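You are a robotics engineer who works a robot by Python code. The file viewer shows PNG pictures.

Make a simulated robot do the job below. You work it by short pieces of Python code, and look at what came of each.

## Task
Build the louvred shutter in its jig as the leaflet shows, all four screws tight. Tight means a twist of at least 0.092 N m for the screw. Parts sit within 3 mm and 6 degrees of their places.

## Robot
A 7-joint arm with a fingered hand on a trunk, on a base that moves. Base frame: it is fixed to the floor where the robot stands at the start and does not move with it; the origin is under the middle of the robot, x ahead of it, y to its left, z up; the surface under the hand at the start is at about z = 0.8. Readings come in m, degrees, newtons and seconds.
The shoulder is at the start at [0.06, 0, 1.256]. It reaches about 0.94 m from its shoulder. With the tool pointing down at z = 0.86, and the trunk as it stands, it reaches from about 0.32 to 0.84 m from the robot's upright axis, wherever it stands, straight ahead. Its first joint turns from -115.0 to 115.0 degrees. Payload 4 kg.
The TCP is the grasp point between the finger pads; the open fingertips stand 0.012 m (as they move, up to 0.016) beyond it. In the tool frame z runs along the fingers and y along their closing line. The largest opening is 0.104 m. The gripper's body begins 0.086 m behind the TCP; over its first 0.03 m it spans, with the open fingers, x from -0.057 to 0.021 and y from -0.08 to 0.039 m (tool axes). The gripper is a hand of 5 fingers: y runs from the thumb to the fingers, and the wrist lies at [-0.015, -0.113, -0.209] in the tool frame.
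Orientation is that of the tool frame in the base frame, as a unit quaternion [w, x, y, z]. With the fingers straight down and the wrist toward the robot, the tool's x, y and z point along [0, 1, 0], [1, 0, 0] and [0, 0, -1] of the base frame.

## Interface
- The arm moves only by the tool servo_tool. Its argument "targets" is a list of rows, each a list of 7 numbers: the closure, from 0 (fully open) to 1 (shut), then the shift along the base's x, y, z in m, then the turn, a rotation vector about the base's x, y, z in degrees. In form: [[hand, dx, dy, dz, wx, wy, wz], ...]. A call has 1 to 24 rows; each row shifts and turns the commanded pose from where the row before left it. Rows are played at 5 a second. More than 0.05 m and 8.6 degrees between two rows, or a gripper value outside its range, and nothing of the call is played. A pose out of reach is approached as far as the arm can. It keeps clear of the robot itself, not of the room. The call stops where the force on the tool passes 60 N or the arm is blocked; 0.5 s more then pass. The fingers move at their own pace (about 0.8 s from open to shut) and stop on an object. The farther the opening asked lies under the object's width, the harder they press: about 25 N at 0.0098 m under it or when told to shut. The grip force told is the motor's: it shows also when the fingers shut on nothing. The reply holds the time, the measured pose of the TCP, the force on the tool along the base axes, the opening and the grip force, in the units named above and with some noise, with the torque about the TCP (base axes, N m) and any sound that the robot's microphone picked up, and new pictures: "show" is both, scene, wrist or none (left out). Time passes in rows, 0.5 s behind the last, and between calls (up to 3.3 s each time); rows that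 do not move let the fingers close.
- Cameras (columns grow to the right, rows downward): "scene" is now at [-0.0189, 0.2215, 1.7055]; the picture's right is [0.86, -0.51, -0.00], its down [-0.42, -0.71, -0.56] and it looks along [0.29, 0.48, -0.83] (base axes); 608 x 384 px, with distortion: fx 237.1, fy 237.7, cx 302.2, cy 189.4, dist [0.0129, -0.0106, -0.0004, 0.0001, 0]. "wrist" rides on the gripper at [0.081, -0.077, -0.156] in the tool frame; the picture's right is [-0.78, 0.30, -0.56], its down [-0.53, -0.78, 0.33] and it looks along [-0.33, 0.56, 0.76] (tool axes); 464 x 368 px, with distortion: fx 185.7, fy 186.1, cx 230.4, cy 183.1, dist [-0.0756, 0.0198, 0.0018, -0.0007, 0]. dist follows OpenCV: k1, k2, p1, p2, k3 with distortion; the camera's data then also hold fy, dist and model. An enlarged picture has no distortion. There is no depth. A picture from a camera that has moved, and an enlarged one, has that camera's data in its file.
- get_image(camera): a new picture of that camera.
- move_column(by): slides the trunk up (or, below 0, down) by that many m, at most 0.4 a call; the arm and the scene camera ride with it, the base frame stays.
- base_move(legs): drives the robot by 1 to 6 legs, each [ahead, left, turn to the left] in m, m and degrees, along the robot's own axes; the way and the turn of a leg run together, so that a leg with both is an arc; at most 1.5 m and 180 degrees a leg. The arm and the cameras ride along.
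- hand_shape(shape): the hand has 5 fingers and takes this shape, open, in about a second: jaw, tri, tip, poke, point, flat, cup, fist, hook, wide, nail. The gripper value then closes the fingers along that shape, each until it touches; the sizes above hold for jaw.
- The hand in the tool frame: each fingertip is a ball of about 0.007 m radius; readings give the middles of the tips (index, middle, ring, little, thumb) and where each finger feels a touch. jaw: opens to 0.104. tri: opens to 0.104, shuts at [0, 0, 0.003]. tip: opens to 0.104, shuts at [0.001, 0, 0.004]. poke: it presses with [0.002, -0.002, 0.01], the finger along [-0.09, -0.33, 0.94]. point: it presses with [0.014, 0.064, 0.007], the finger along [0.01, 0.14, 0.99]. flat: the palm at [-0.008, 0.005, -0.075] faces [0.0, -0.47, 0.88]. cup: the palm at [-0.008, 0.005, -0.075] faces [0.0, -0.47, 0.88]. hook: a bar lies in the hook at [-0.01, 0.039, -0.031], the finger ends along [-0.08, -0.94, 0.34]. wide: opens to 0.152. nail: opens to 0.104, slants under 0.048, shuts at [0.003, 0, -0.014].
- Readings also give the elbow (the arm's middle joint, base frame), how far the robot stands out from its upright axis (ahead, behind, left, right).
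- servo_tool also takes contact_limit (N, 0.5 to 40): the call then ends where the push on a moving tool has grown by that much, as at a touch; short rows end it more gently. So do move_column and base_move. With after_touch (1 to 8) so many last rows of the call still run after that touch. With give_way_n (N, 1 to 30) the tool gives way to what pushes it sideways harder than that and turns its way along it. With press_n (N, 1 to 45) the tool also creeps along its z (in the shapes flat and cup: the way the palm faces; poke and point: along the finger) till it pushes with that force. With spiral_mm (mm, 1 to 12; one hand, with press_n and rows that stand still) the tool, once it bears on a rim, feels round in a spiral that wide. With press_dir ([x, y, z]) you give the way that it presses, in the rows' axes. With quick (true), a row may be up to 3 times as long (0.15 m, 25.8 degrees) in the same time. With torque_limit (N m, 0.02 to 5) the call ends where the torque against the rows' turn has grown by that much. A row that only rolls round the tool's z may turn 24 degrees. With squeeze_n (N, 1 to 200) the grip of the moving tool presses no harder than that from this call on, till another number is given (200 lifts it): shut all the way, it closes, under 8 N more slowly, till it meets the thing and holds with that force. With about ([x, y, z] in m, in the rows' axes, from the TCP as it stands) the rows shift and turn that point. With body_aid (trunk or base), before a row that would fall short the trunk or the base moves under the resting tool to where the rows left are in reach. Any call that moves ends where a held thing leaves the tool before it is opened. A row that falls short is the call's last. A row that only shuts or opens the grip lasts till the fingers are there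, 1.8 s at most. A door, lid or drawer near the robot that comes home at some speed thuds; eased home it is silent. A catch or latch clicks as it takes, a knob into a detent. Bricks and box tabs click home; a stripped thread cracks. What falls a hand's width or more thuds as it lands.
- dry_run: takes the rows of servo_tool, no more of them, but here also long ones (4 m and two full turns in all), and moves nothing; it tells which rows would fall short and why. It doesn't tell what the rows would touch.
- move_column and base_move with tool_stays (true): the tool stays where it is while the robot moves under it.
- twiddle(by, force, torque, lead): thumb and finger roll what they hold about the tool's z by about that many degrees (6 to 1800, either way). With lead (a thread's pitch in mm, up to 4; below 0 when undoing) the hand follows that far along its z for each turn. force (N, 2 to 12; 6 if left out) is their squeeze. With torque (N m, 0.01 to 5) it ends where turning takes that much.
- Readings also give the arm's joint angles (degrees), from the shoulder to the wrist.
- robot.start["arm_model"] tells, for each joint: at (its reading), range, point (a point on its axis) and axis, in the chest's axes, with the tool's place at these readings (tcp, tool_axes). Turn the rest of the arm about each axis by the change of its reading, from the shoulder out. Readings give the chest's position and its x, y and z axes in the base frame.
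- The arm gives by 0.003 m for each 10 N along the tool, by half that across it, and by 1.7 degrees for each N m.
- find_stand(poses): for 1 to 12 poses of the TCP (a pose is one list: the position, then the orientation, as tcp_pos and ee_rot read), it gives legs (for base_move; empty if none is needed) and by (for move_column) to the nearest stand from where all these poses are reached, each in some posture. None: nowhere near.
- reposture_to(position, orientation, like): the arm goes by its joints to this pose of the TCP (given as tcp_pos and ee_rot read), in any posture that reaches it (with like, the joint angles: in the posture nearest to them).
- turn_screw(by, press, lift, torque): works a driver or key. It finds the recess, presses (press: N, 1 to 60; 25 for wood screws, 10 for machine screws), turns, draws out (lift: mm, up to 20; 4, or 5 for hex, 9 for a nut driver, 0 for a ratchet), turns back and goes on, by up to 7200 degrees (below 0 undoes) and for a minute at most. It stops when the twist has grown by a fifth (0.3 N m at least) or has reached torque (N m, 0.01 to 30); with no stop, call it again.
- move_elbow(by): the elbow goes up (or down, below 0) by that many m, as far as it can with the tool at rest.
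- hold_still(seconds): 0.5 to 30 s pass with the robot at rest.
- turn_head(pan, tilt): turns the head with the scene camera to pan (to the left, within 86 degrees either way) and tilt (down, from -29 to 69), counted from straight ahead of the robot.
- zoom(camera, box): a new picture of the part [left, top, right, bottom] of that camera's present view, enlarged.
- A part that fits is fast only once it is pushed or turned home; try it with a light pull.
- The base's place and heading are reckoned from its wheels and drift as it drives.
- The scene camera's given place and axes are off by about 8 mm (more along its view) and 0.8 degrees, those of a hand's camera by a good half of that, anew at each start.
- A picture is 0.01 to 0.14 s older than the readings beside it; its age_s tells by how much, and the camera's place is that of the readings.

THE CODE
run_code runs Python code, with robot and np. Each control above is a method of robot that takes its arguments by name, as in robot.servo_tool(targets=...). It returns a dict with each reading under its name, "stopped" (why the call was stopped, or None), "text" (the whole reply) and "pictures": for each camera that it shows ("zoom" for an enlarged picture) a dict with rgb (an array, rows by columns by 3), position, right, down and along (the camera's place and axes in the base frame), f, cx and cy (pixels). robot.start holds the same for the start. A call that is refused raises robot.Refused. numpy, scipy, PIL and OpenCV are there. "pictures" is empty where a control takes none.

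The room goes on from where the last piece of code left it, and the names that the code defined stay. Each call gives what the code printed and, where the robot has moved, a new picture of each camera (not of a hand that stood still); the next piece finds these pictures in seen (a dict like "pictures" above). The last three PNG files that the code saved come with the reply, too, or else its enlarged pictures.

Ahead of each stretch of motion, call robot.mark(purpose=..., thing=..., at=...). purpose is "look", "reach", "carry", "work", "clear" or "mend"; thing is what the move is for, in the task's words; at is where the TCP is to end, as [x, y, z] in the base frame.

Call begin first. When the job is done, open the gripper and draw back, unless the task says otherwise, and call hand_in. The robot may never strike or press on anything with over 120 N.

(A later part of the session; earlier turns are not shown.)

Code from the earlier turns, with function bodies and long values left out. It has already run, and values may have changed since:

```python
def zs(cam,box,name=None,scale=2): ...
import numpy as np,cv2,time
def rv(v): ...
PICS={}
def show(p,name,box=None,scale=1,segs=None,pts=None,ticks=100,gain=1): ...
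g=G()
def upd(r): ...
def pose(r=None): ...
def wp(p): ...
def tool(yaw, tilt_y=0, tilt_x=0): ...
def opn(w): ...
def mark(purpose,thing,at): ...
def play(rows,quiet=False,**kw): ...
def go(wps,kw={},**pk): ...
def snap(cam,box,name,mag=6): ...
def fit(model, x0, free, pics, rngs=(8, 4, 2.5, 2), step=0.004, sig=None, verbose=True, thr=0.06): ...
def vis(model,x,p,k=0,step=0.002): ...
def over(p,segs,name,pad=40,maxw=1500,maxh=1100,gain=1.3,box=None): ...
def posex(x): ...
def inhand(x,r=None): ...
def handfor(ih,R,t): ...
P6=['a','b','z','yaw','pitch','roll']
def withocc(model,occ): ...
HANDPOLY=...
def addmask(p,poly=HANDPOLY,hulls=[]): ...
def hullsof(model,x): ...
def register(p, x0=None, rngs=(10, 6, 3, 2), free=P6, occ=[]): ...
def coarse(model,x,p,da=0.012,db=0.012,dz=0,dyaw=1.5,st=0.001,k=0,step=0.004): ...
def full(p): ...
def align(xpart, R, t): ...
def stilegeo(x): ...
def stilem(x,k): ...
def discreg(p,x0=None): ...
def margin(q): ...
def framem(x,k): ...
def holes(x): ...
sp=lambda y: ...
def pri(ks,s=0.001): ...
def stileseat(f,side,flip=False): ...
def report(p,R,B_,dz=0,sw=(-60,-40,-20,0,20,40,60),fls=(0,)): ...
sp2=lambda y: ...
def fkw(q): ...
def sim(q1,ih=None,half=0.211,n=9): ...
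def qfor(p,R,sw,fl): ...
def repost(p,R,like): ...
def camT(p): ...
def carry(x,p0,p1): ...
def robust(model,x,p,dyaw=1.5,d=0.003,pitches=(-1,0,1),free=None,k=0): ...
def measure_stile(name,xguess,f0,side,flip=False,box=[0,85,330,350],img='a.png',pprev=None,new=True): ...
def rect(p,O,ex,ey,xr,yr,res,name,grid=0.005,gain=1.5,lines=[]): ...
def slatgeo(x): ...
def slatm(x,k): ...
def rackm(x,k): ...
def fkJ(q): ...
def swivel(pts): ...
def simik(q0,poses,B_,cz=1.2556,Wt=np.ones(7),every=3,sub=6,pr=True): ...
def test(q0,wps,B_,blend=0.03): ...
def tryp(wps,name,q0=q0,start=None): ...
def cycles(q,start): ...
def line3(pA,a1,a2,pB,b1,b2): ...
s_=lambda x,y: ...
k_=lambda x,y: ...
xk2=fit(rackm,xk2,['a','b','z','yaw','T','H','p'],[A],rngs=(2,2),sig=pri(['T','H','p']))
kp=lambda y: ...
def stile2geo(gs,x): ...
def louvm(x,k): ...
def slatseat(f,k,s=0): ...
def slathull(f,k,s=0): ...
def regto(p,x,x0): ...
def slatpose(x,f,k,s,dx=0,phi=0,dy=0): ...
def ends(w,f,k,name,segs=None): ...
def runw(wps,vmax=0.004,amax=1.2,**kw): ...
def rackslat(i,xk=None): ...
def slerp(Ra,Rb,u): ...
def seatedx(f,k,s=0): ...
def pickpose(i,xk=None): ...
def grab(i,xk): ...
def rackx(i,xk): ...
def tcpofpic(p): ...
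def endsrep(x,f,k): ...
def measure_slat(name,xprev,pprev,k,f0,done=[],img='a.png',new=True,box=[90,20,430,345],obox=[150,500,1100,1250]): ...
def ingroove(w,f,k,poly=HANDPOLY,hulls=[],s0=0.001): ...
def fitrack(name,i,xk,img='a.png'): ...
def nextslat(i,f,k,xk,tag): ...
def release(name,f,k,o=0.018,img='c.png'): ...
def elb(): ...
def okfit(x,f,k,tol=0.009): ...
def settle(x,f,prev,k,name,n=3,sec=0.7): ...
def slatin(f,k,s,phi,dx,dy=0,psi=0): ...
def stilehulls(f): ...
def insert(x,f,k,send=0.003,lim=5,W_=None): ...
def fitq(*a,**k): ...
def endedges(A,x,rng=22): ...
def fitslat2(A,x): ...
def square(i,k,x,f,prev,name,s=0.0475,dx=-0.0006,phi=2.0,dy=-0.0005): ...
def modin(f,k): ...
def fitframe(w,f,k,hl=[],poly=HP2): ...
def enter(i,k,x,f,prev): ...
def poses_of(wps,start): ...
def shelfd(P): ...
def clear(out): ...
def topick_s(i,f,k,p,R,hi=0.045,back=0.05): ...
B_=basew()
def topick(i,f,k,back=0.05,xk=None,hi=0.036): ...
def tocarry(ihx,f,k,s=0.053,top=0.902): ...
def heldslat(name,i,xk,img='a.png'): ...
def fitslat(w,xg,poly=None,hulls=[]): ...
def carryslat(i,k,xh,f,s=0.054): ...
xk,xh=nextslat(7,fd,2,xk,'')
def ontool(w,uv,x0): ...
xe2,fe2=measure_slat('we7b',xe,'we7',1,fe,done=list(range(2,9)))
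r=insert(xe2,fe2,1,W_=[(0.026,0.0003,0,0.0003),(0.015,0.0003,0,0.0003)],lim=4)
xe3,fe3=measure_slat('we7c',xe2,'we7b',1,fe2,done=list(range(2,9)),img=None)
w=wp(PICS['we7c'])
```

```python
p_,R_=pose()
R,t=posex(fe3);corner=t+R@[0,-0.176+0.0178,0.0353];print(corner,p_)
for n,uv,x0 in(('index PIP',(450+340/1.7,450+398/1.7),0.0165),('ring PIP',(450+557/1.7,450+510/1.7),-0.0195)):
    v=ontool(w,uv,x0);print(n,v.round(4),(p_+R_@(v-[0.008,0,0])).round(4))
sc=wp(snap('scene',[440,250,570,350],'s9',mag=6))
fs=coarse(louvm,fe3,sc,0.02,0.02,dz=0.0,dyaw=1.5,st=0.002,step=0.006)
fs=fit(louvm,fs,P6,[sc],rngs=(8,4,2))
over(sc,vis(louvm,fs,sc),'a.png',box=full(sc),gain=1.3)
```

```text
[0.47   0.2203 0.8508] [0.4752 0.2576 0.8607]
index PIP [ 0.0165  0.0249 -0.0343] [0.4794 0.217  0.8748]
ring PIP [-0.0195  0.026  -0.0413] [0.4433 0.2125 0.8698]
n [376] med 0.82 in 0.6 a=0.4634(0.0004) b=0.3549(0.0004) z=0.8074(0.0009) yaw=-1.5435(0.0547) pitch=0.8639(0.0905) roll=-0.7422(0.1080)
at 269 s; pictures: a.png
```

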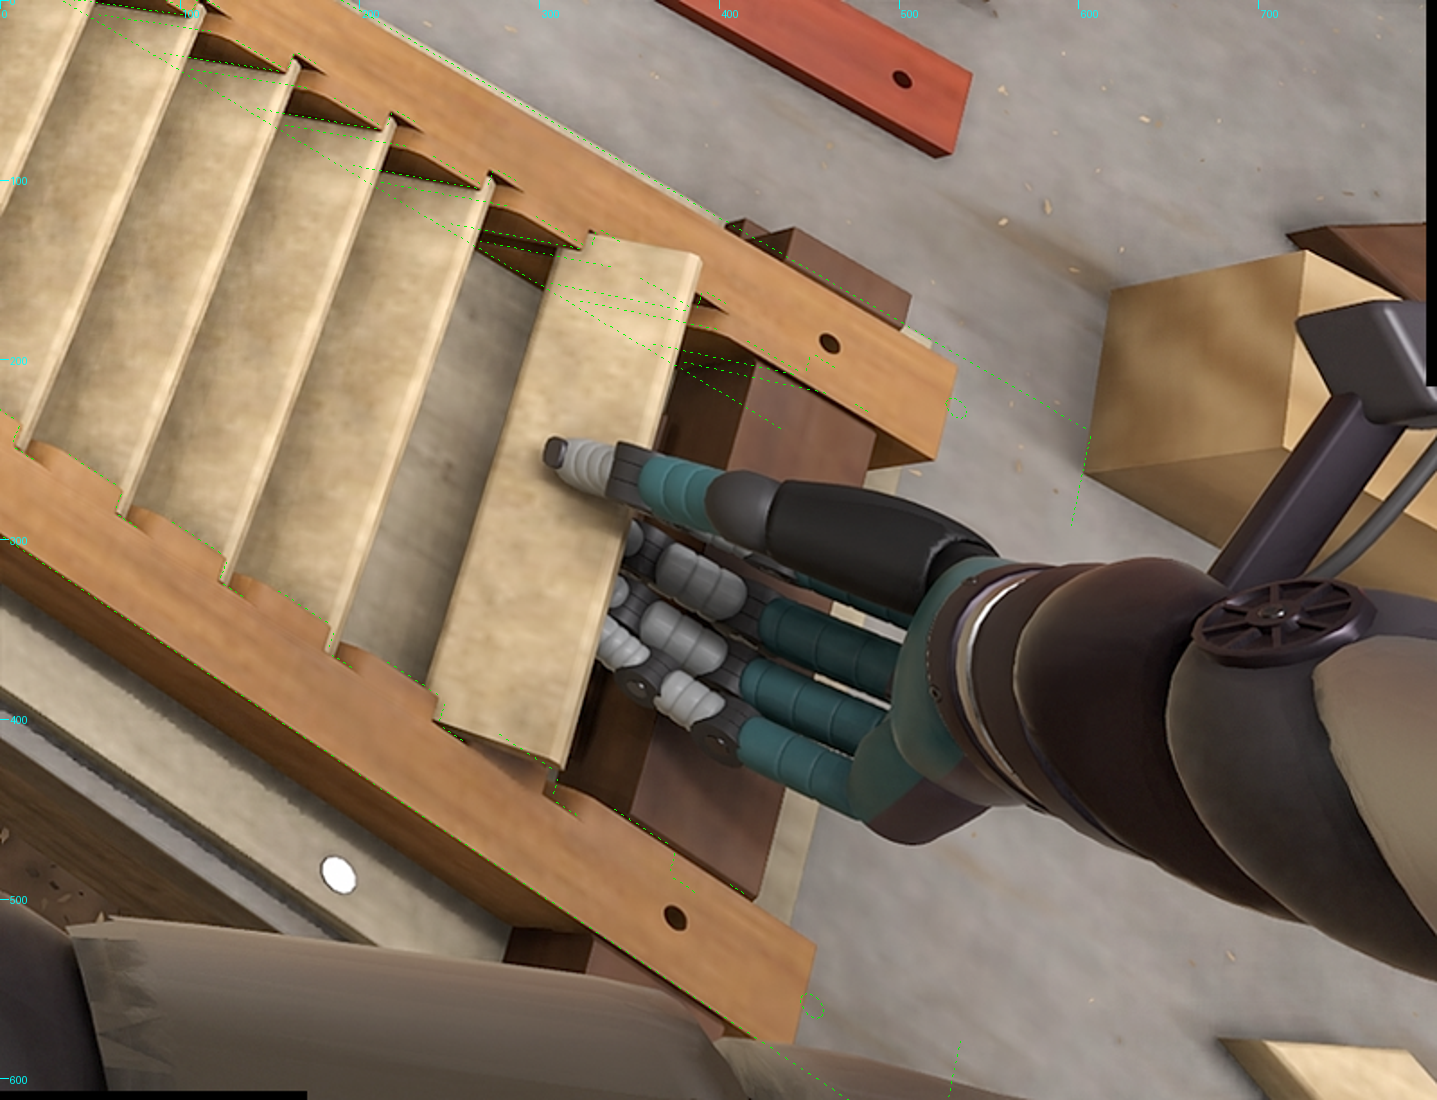

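```python
def release(name,f,k,o=0.018,img='c.png',back=0):
    Rs,ts=slatseat(f,k);d=g.Rw.T@(Rs[:,2]*back)
    mark('clear','slat',pose()[0]+Rs[:,2]*back)
    r=play([[opn(o),*d,0,0,0]]+([[opn(o),0,0,0,0,0,0]] if back else []))
    w=wp(snap('wrist',[90,20,430,345],name,mag=4))
    A=addmask(dict(w),HANDPOLY,hulls=[slathull(f,j) for j in range(k,9)])
    f=coarse(louvm,f,A,0.004,0.004,dz=0.003,dyaw=0.5,step=0.006);f=fit(louvm,f,P6,[A],rngs=(4,2,2))
    x=ingroove(w,f,k)
    if img: over(w,vis(slatm,seatedx(f,k),w),img,box=[150,500,1100,1250],gain=1.1,maxw=1300,maxh=1000)
    return x,f
xs,fd=release('wd7',fe3,1,o=0.013,back=0.002)
zs('scene',[440,240,580,350],'b.png')
```

```text
t 269.7 p [0.4747 0.2577 0.8626] y [ 0.148 -0.794 -0.59 ] z [ 0.225  0.608 -0.762] F [-1.7  4.4  5.5] M [-0.11  0.1  -0.12] open 0.0093 grip 0.0 q [63.0, 67.1, 21.6, 94.1, -30.4, 13.2, 64.7] | stop: None | touch: [-, [-0.014, 0.0357, -0.0128], [-0.0326, 0.0323, -0.0175], -, -] ; joints allow a turn about the tool's z of: [130.0, -70.0]
n [238] med 0.14 in 0.94 a=0.4718(0.0000) b=0.3777(0.0001) z=0.8135(0.0001) yaw=-0.4338(0.0177) pitch=-0.2380(0.0416) roll=-0.2044(0.0467)
groove 1 far/near out mm 1.8 1.2
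at 270 s; pictures: scene, wrist, c.png, b.png
```

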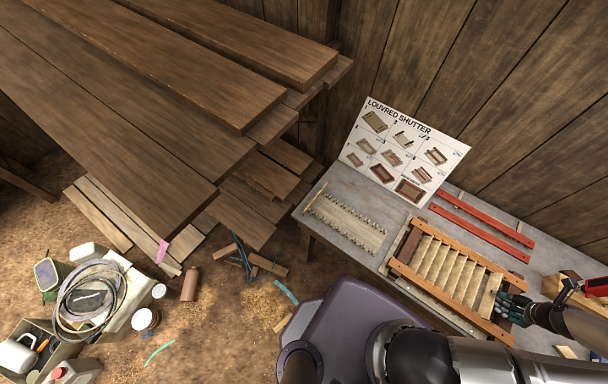

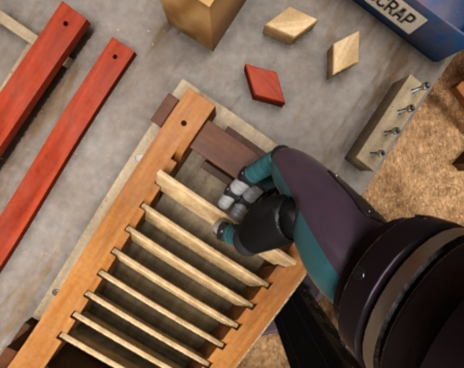

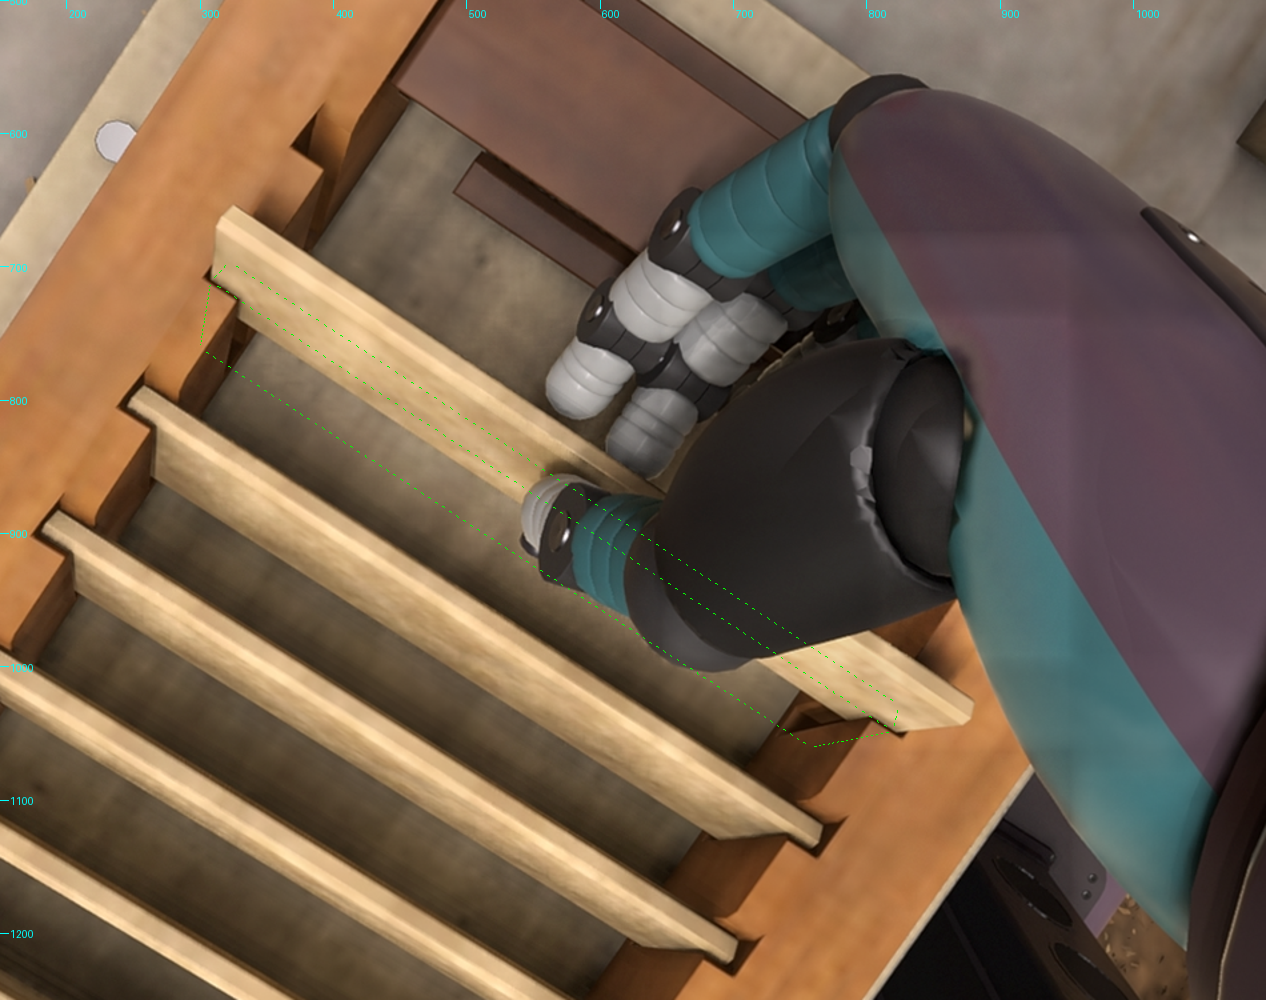

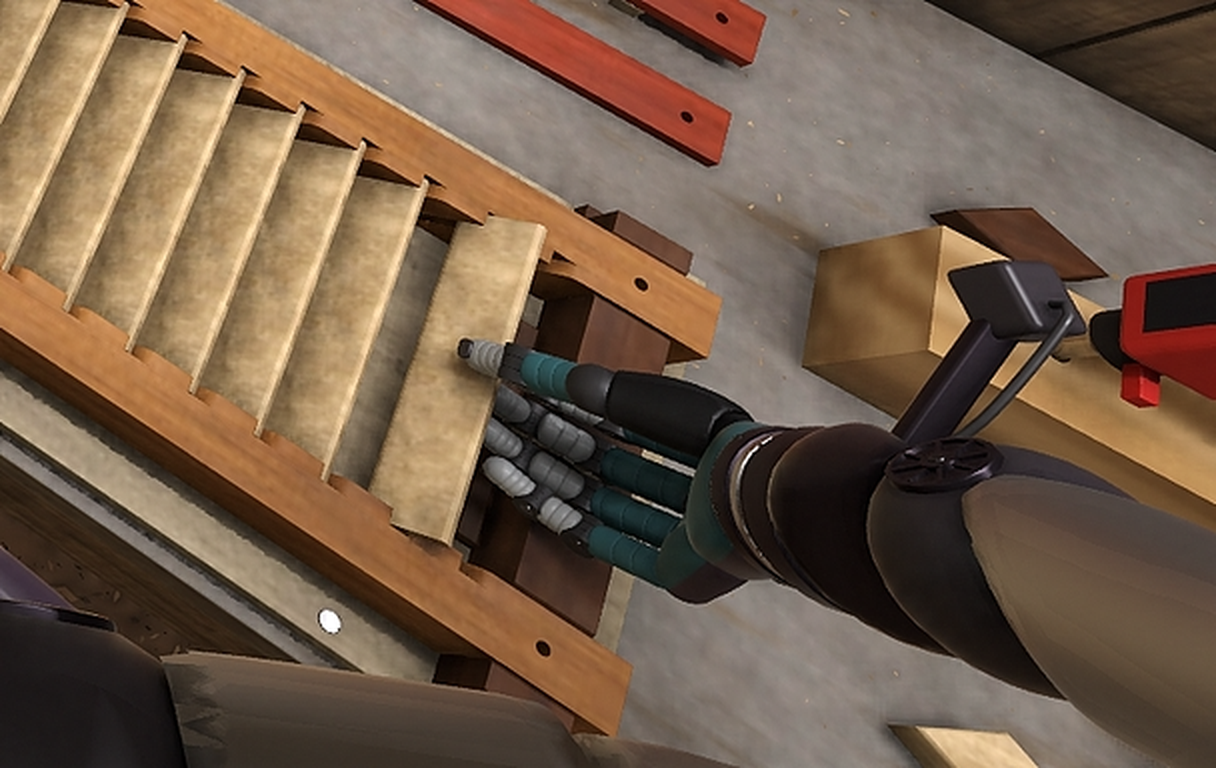

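```python
Rs,ts=slatseat(fd,1);p,R=pose()
p1=p+Rs[:,2]*0.014+Rs[:,1]*0.002
mark('clear','slat',p1)
r=runw([(p1,R)],vmax=0.007)
w=wp(snap('wrist',[90,20,430,345],'wd7b',mag=4))
fd=fitframe(w,fd,0,poly=HANDPOLY)
over(w,vis(slatm,seatedx(fd,1),w),'c.png',box=[150,500,1100,1250],gain=1.1,maxw=1300,maxh=1000)
```

```text
t 271.1 p [0.4746 0.2476 0.8737] y [ 0.152 -0.792 -0.592] z [ 0.226  0.611 -0.759] F [0.2 0.  0.4] M [-0.03 -0.03  0.  ] open 0.011 grip 0.1 q [64.9, 66.1, 23.1, 93.8, -30.2, 15.3, 63.2] | stop: None | joints allow a turn about the tool's z of: [130.0, -70.0]
short by mm [ 0.1 -2.7 -0.9]
n [245] med 0.11 in 0.95 a=0.4708(0.0000) b=0.3784(0.0001) z=0.8144(0.0001) yaw=-0.4006(0.0158) pitch=-0.3306(0.0448) roll=-0.2292(0.0424)
at 271 s; pictures: scene, wrist, c.png
```

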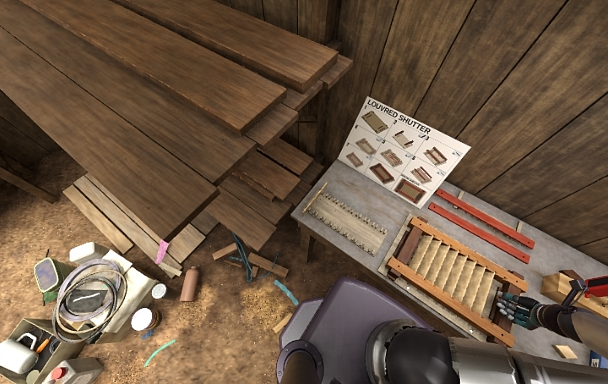

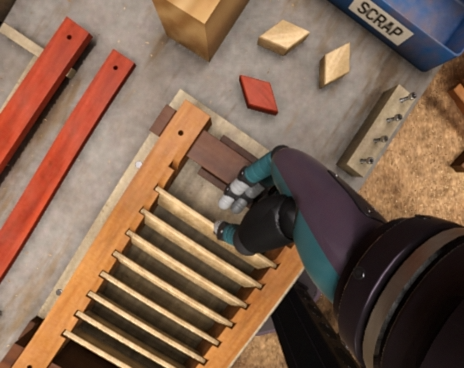

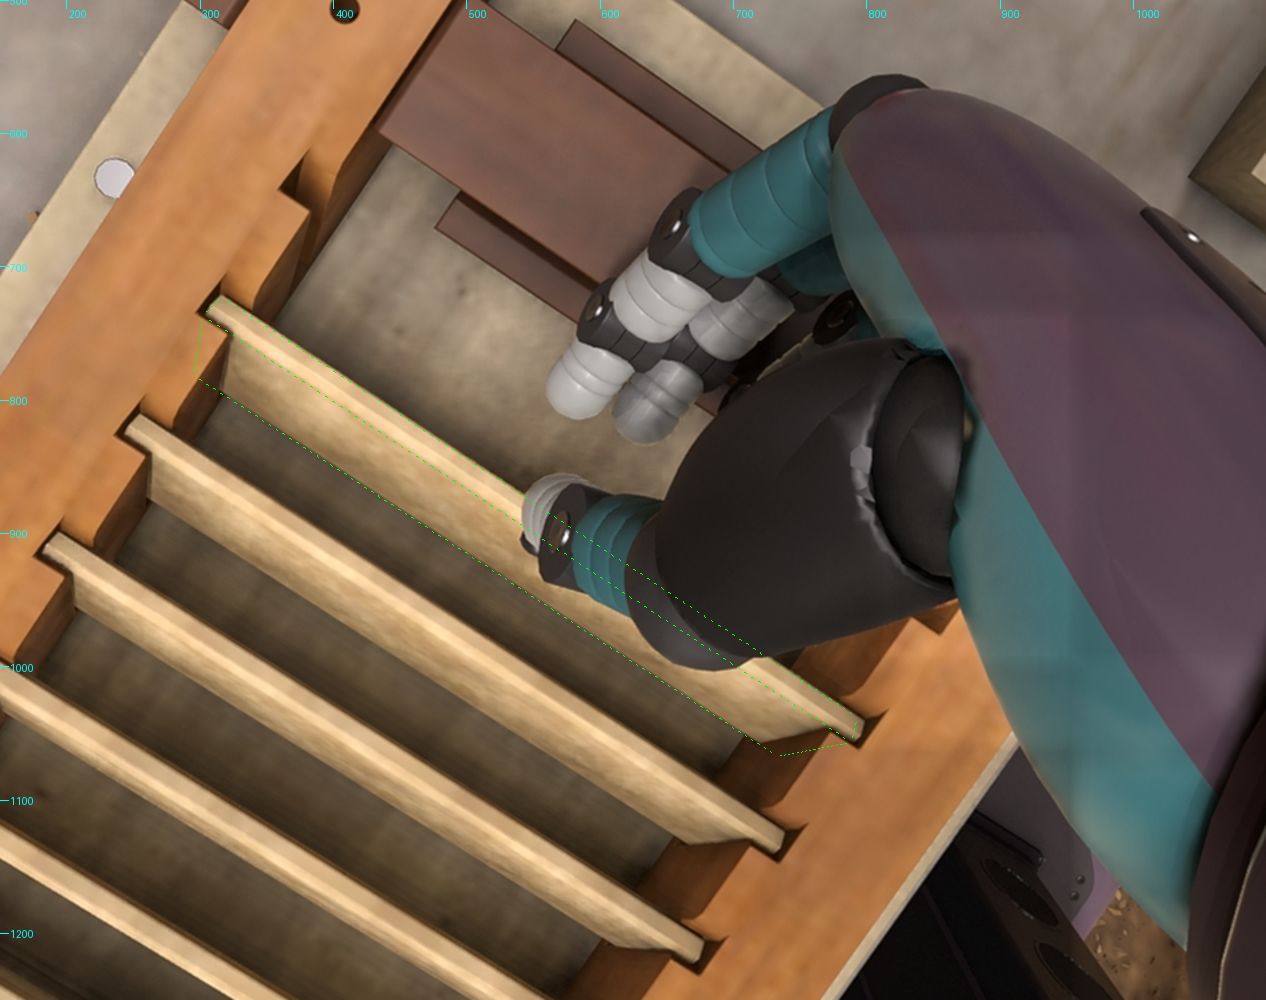

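```python
ingroove(wp(PICS['wd7b']),fd,1)
RK8=rv([-4.5,0,0])@tool(-90-0.23+9,7)
def pickpose(i,xk=None):
    xk=xk or xk2
    R1,t1=rackslat(i,xk)
    return np.array([t1[0]+0.006,t1[1]-0.001,t1[2]+0.0266+0.0055]),RK8
q=np.array(g.last['joint angles']);st=pose()
wps=topick_s(8,fd,1,*st,hi=0.028,back=0.012);wps[3]=(pickpose(8,xk)[0]+[0,0,0.016],RK8,wps[3][2])
o1=simik(q,poses_of(wps,st),B_,pr=False);q=o1[-1][0];st=wps[-1][:2]
p,R=st;ih8=(R.T@rackslat(8,xk)[0],R.T@(rackslat(8,xk)[1]-p))
Rs,ts=slatseat(fd,0,0.054);pT,RT=handfor(ih8,Rs,ts);p2=np.array([p[0]+0.012,0.64,0.907])
wps=[(p+[0,0,0.028],R),(p2,slerp(R,RT,0.4)),(pT+Rs[:,2]*0.012+[0,0.02,0.012],RT),(pT,RT),(pT-Rs[:,2]*0.022,RT)]
o2=simik(q,poses_of(wps,st),B_,pr=False)
print('pick',q.round(0),'elbow',o1[-1][3][3].round(2),'clear',clear(o1),clear(o2),'| ins',o2[-1][0].round(0),'err',round(max(o[2] for o in o1+o2),1))
for s in(0.04,0.036,0.033,0.03):
    pT,RT=handfor(ih8,*slatseat(fd,0,s))
    print(s,pT.round(4),[ (pT+RT@v)[1:].round(4).tolist() for v in np.array([[-0.014,0.034,-0.0128],[-0.0326,0.031,-0.0175],[-0.011,0.005,0.004],[-0.028,0.003,0]])])
```

```text
groove 1 far/near out mm 0.6 0.4
pick [-76.  94. -42.  44.  16.  80. 140.] elbow [0.17 0.88 1.23] clear [0.161 0.072] [0.161 0.071] | ins [ 58.  66.  16.  86. -17.  21.  50.] err 0.3
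0.04 [0.4752 0.2149 0.8748] [[0.1792, 0.8629], [0.178, 0.8647], [0.2127, 0.8666], [0.2111, 0.8676]]
0.036 [0.4753 0.2174 0.8717] [[0.1818, 0.8598], [0.1806, 0.8616], [0.2152, 0.8635], [0.2137, 0.8645]]
0.033 [0.4753 0.2193 0.8694] [[0.1837, 0.8575], [0.1825, 0.8593], [0.2171, 0.8612], [0.2156, 0.8622]]
0.03 [0.4753 0.2213 0.8671] [[0.1856, 0.8552], [0.1844, 0.857], [0.219, 0.8589], [0.2175, 0.8599]]
at 271 s; pictures: none, as the robot has not moved
```

```python
pK,RK_=pickpose(8,xk);p,R=pose();Rs,ts=slatseat(fd,1);o=opn(0.022)
p1=p+[0,0.01,0.022];pm=0.5*(p1+pK);pm[2]=0.899
wps=[(p1,R,opn(0.016)),(pm,slerp(R,RK_,0.55),o),(pK+[0,-0.004,0.029],RK_,o),(pK+[0,0,0.016],RK_,o)]
mark('reach','slat',pK)
r=go(wps,blend=0.018)
xk=fitrack('wr8',8,xk);print((1000*(pickpose(8,xk)[0]-pose()[0])).round(1),elb())
zs('scene',[190,120,400,260],'c.png')
```

```text
t 276.3 p [0.4415 0.9523 0.8566] y [ 0.15  -0.986  0.077] z [ 0.121 -0.059 -0.991] F [ 0.1 -0.6  0.2] M [ 0.    0.   -0.01] open 0.0214 grip 0.1 q [-77.5, 91.5, -43.0, 47.3, 16.8, 79.3, 139.1] | stop: None | joints allow a turn about the tool's z of: [40.0, -360.0]
n [88] med 0.42 in 0.97 a=0.4332(0.0003) b=0.6534(0.0001) z=0.8082(0.0002) yaw=-0.4133(0.0651)
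[ -0.1  -1.3 -16.3] [0.162 0.882 1.248]
at 276 s; pictures: scene, wrist, a.png, c.png
```

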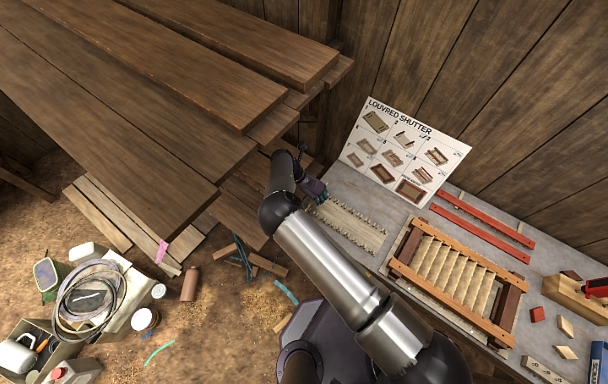

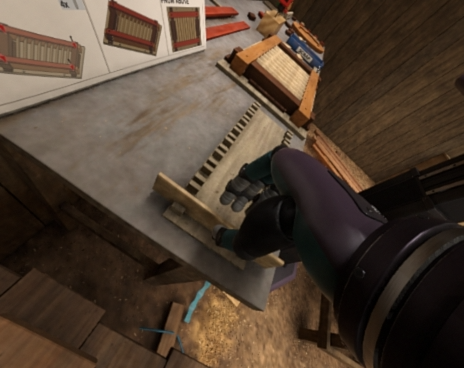

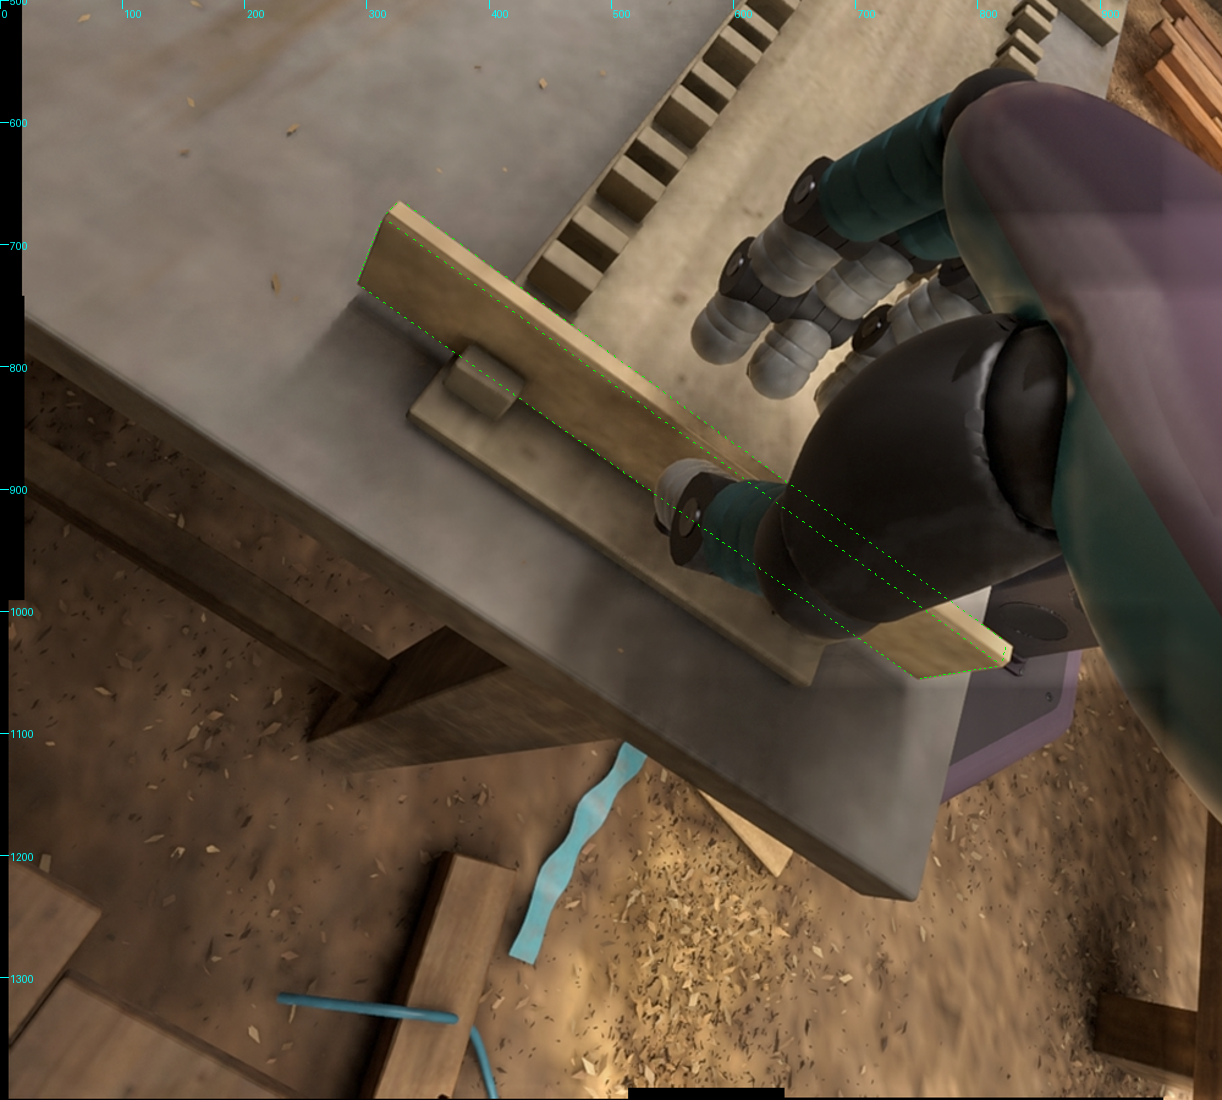

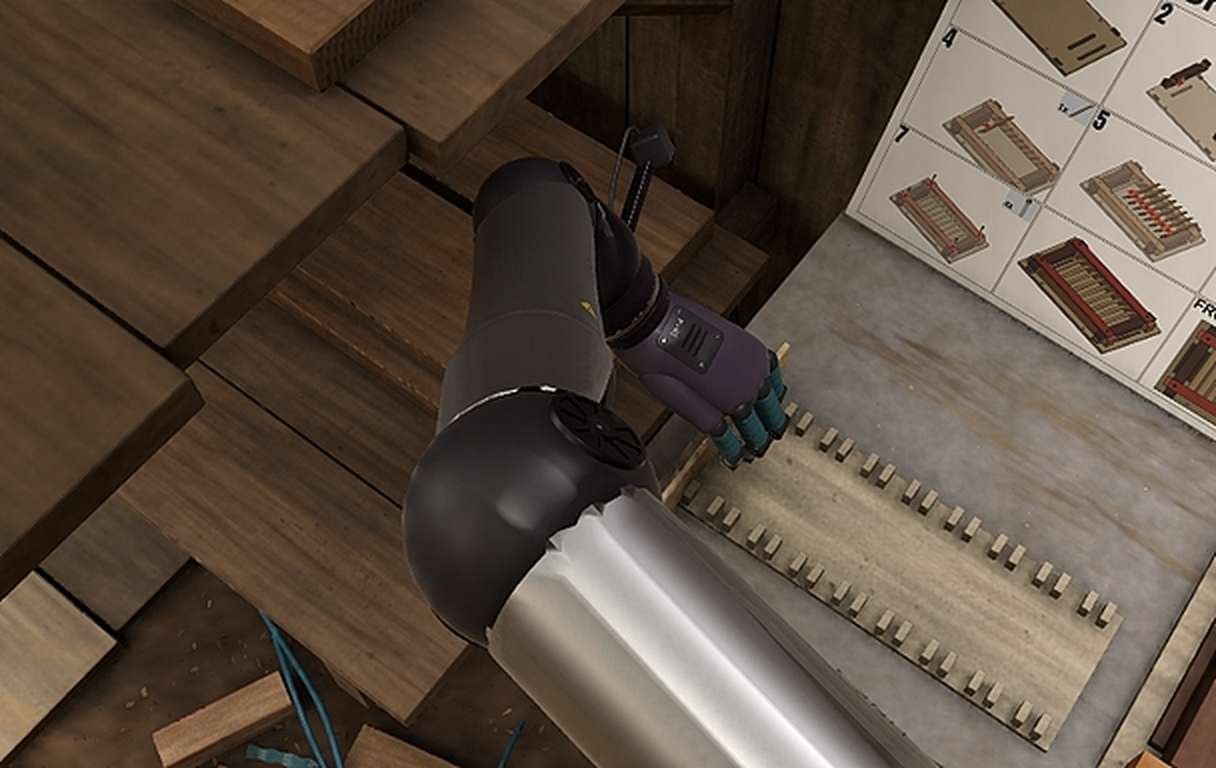

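```python
ok=grab(8,xk)
snap('wrist',[90,20,430,345],'wg8',mag=4)
xh=heldslat('wg8',8,xk,img='b.png');ih8=inhand(xh);print(ih8[1],xh)
T=np.array([t_ for t_ in g.last['touch'] if t_ is not None]);print('contact heights',(1000*(T-ih8[1])@ih8[0]).round(1))
```

```text
t 277.4 p [0.4416 0.9528 0.8395] y [ 0.156 -0.984  0.081] z [ 0.12  -0.063 -0.991] F [-0.2 -0.6 -0.8] M [-0.01 -0.02 -0.01] open 0.0214 grip 0.0 q [-77.0, 93.3, -42.7, 45.9, 16.8, 78.7, 139.5] | stop: None | joints allow a turn about the tool's z of: [40.0, -300.0]
t 279.0 p [0.4416 0.9528 0.8394] y [ 0.156 -0.984  0.081] z [ 0.12  -0.063 -0.991] F [-1.2  0.1 -0.2] M [-0.02 -0.01  0.  ] open 0.0013 grip 12.0 q [-77.0, 93.3, -42.7, 45.9, 16.8, 78.6, 139.6] | stop: None | mean force: [-0.01, 0.11, 0.05] ; touch: [[0.0059, 0.0034, 0.0039], [-0.0102, 0.0004, 0.0028], [-0.0255, -0.0031, 0.0003], -, [-0.0013, -0.0037, 0.0029]] ; joints allow a turn about the tool's z of: [40.0, -300.0]
touch [[0.0059, 0.0034, 0.0039], [-0.0102, 0.0004, 0.0028], [-0.0255, -0.0031, 0.0003], None, [-0.0013, -0.0037, 0.0029]]
[-0.0083 -0.0032  0.0272] {'a': np.float64(0.43620225440084254), 'b': np.float64(0.9527975530370546), 'z': np.float64(0.8112692447396604), 'yaw': np.float64(-0.8034207441499374), 'pitch': np.float64(0.8464435778368727), 'roll': np.float64(-0.591038609946973), 'L': 0.1757, 'T': 0.0061, 'H': 0.0324}
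contact heights [[ 11.8  -2.8  25.3]
 [ -4.6  -2.6  24.2]
 [-20.4  -1.7  24.5]
 [  3.4   3.   24.9]]
at 279 s; pictures: scene, wrist, b.png
```

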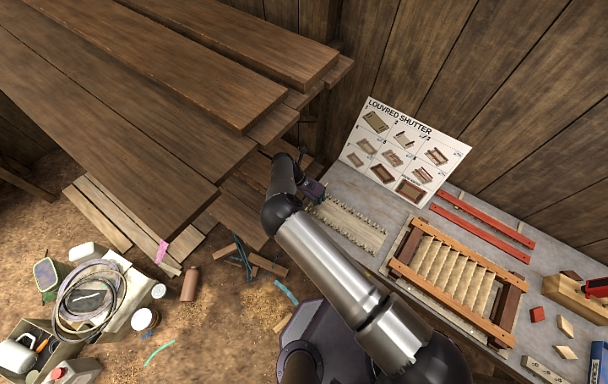

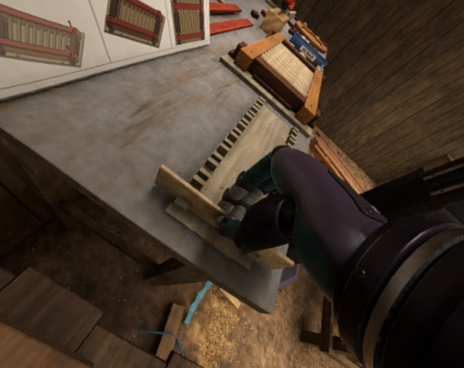

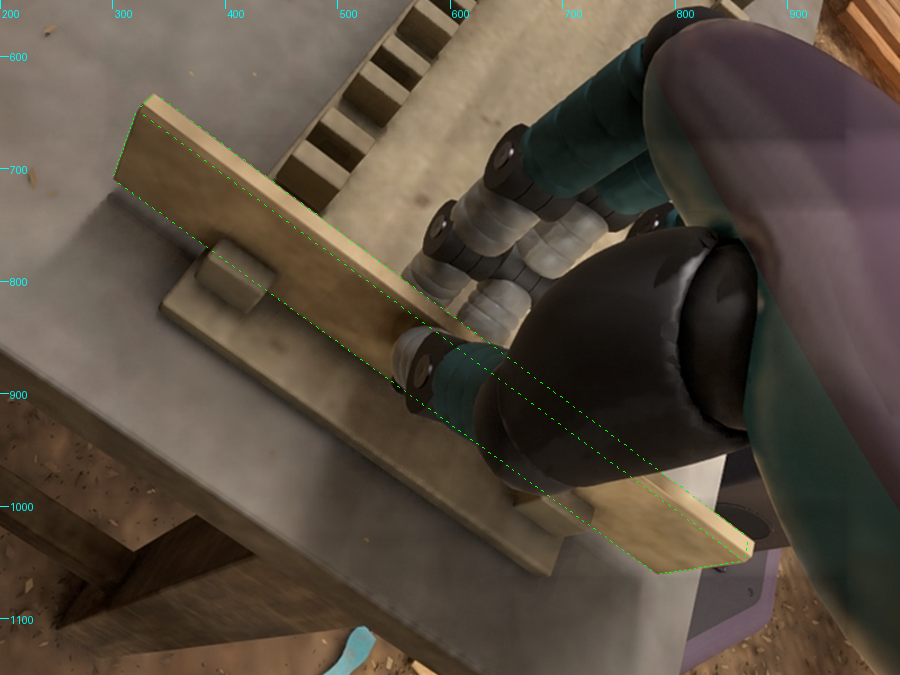

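```python
p,R=pose();ihx=(ih8[0],ih8[1]+[0,0,0.0015])
Rs,ts=slatseat(fd,0,0.055);pT,RT=handfor(ihx,Rs,ts);p2=np.array([p[0]+0.012,0.64,0.907]);p4=pT+Rs[:,2]*0.012+[0,0.02,0.012]
wps=[(p+[0,0,0.029],R),(p2,slerp(R,RT,(p[1]-0.64)/(p[1]-p4[1]))),(p4,RT),(pT,RT)]
mark('carry','slat',pT)
r=go(wps,blend=0.014)
xa,fa=measure_slat('wa8',xh,'wg8',0,fd,done=list(range(1,9)))
if g.goodfit and okfit(xa,fa,0): xb,fb=square(8,0,xa,fa,'wa8','wb8')
ihn=inhand(xb);T=np.array([t_ for t_ in g.last['touch'] if t_ is not None]);print('contact heights',(1000*(T-ihn[1])@ihn[0]).round(1))
for s in(0.04,0.036,0.033,0.03):
    pT,RT=slatpose(xb,fb,0,s)
    print(s,pT.round(4),[ (pT+RT@v)[1:].round(4).tolist() for v in np.array([[-0.014,0.034,-0.0128],[-0.0326,0.031,-0.0175],[-0.011,0.005,0.004],[-0.028,0.003,0]])],fb['z']+0.0358)
```

```text
t 284.2 p [0.4744 0.2057 0.8849] y [ 0.162 -0.804 -0.572] z [ 0.149  0.593 -0.791] F [ 0.1  0.2 -0.1] M [-0.05  0.01  0.01] open 0.0009 grip 11.9 q [62.6, 65.3, 19.3, 86.4, -19.7, 22.7, 49.9] | stop: None | touch: [[0.0062, 0.0039, 0.0044], [-0.0093, 0.0002, 0.0038], [-0.027, -0.0031, -0.0003], -, [-0.0016, -0.0034, 0.0023]] ; joints allow a turn about the tool's z of: [110.0, -110.0]
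slat fit: long 171 0.19 ends [14, 14] 0.24 
n [261] med 0.14 in 0.93 a=0.4716(0.0001) b=0.3806(0.0001) z=0.8147(0.0001) yaw=-0.4043(0.0228) pitch=-0.1344(0.0670) roll=-0.0774(0.0444) sep=0.1961(0.0001) sdb=-0.0001(0.0001)
far  end (length, across, out) mm [ 0.3 -0.1 56.9]
near end (length, across, out) mm [ 0.3 -1.9 55.1]
rot [-1.47 -0.6   0.59]
in hand [-7.6 -5.  30.2] [-0.9 -7.4  0.1]
t 285.3 p [0.4745 0.2108 0.8776] y [ 0.151 -0.784 -0.602] z [ 0.107  0.619 -0.778] F [ 0.6  0.8 -0.7] M [ 0.01 -0.04  0.03] open 0.0009 grip 11.8 q [61.6, 66.6, 19.2, 84.3, -19.6, 26.5, 49.7] | stop: None | touch: [[0.0066, 0.0027, 0.004], [-0.009, 0.0003, 0.0041], [-0.0263, -0.0033, -0.0003], -, [-0.0009, -0.004, 0.0027]] ; joints allow a turn about the tool's z of: [100.0, -120.0]
short by mm [-0.5 -0.2 -0.4]
slat fit: long 168 0.21 ends [14, 14] 0.24 
n [252] med 0.2 in 0.92 a=0.4716(0.0001) b=0.3796(0.0001) z=0.8149(0.0001) yaw=-0.4219(0.0242) pitch=-0.0364(0.0689) roll=-0.1121(0.0442) sep=0.1961(0.0001) sdb=0.0000(0.0001)
far  end (length, across, out) mm [-1.5  0.3 45.3]
near end (length, across, out) mm [-1.5  0.6 50.4]
rot [ 0.17  1.69 -0.12]
in hand [-7.8 -5.6 28.7] [-1.  -7.5  0.1]
contact heights [[ 12.2  -5.2  26.7]
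 [ -3.4  -5.4  24.5]
 [-21.5  -4.5  26.5]
 [  3.6   0.2  26.7]]
0.04 [0.4752 0.2155 0.8715] [[0.1803, 0.8583], [0.1791, 0.8601], [0.2136, 0.8632], [0.2121, 0.8641]] 0.8507342667670834
0.036 [0.4752 0.2181 0.8684] [[0.1829, 0.8553], [0.1817, 0.857], [0.2162, 0.8601], [0.2147, 0.861]] 0.8507342667670834
0.033 [0.4752 0.22   0.8661] [[0.1848, 0.853], [0.1836, 0.8547], [0.2181, 0.8578], [0.2166, 0.8587]] 0.8507342667670834
0.03 [0.4752 0.2219 0.8638] [[0.1867, 0.8507], [0.1855, 0.8524], [0.22, 0.8555], [0.2185, 0.8564]] 0.8507342667670834
at 285 s; pictures: scene, wrist, a.png, b.png
```

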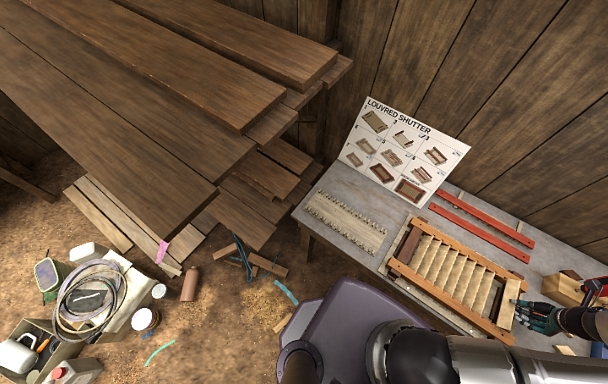

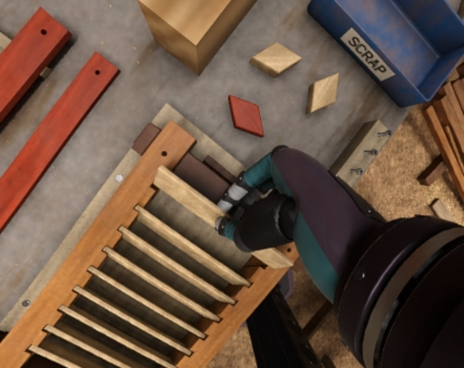

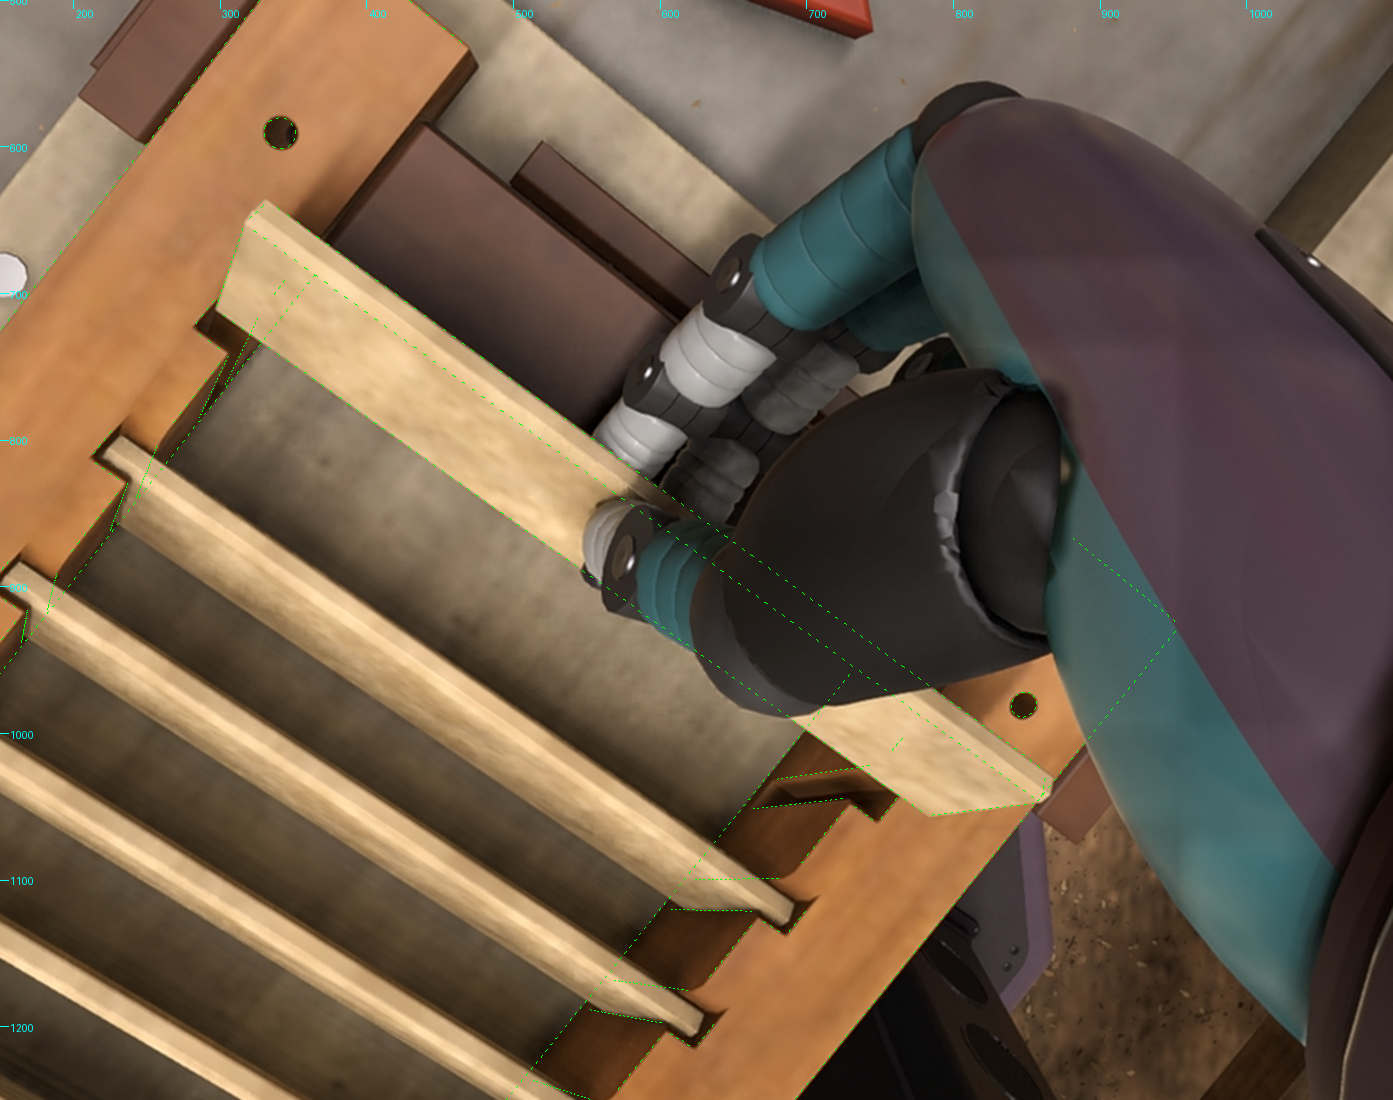

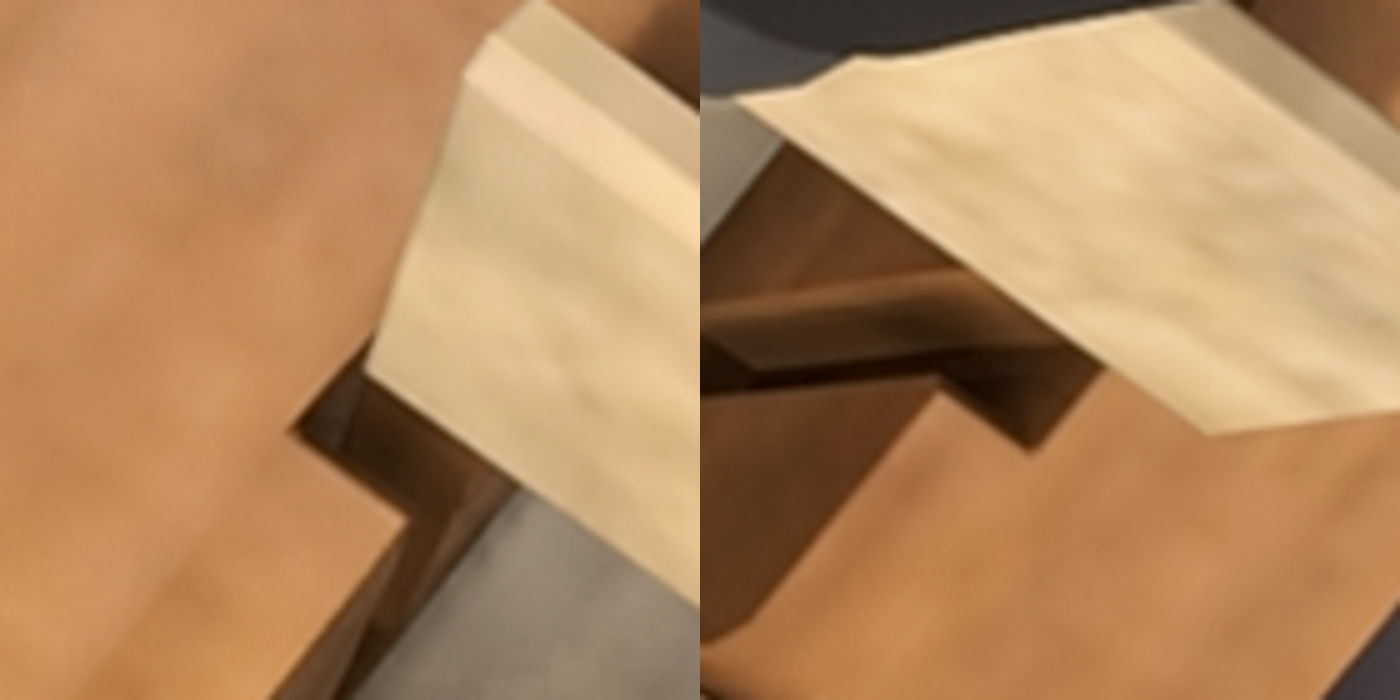

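```python
def slatpose2(x,f,k,s,dx,phi,dy,ro):
    Rs,ts=slatseat(f,k,s);return align(x,Rs@rv([0,phi,0])@rv([ro,0,0]),ts+Rs[:,0]*dx+Rs[:,1]*dy)
W_=[(0.0445,-0.0007,2.1,-0.0007,-2.5),(0.041,-0.0005,2.1,-0.0007,-4),(0.040,0.0006,1.8,-0.0007,-4),(0.0365,0.0007,0.9,-0.0006,-4),(0.0335,0.0003,0.2,-0.0004,-4)]
wps=[slatpose2(xb,fb,0,*a_) for a_ in W_]
mark('work','slat',wps[-1][0])
r=runw(wps,vmax=0.0045,amax=1.4,contact_limit=3.5)
w=wp(snap('wrist',[90,20,430,345],'we8',mag=4));xe=fitslat(w,carry(xb,wp(PICS['wb8']),w));fe=fitframe(w,fb,0,hullsof(slatm,xe));endsrep(xe,fe,0)
over(w,vis(slatm,xe,w,step=0.001),'a.png',box=[250,600,950,1120],gain=1.0);ends(w,fe,0,'b.png')
```

```text
t 287.2 p [0.4757 0.2222 0.8684] y [ 0.154 -0.828 -0.539] z [ 0.126  0.558 -0.82 ] F [ 0.2 -0.6 -0.7] M [-0.02 -0.    0.02] open 0.0009 grip 12.0 q [57.0, 65.3, 14.5, 88.8, -20.5, 18.2, 54.2] | stop: None | touch: [[0.006, 0.0035, 0.0045], [-0.0095, -0.0005, 0.0034], [-0.0258, -0.0017, 0.0002], -, [-0.0014, -0.0049, 0.003]] ; joints allow a turn about the tool's z of: [110.0, -90.0]
short by mm [0.1 1.3 0.7]
slat fit: long 171 0.28 ends [14, 14] 0.25 
n [197] med 0.18 in 0.94 a=0.4714(0.0000) b=0.3792(0.0001) z=0.8147(0.0001) yaw=-0.3252(0.0222) pitch=-0.2631(0.0851) roll=-0.1156(0.0607)
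far  end (length, across, out) mm [ 0.2 -0.1 32.5]
near end (length, across, out) mm [ 0.2 -0.8 33.2]
rot [-3.97  0.2   0.25]
at 287 s; pictures: scene, wrist, a.png, b.png
```

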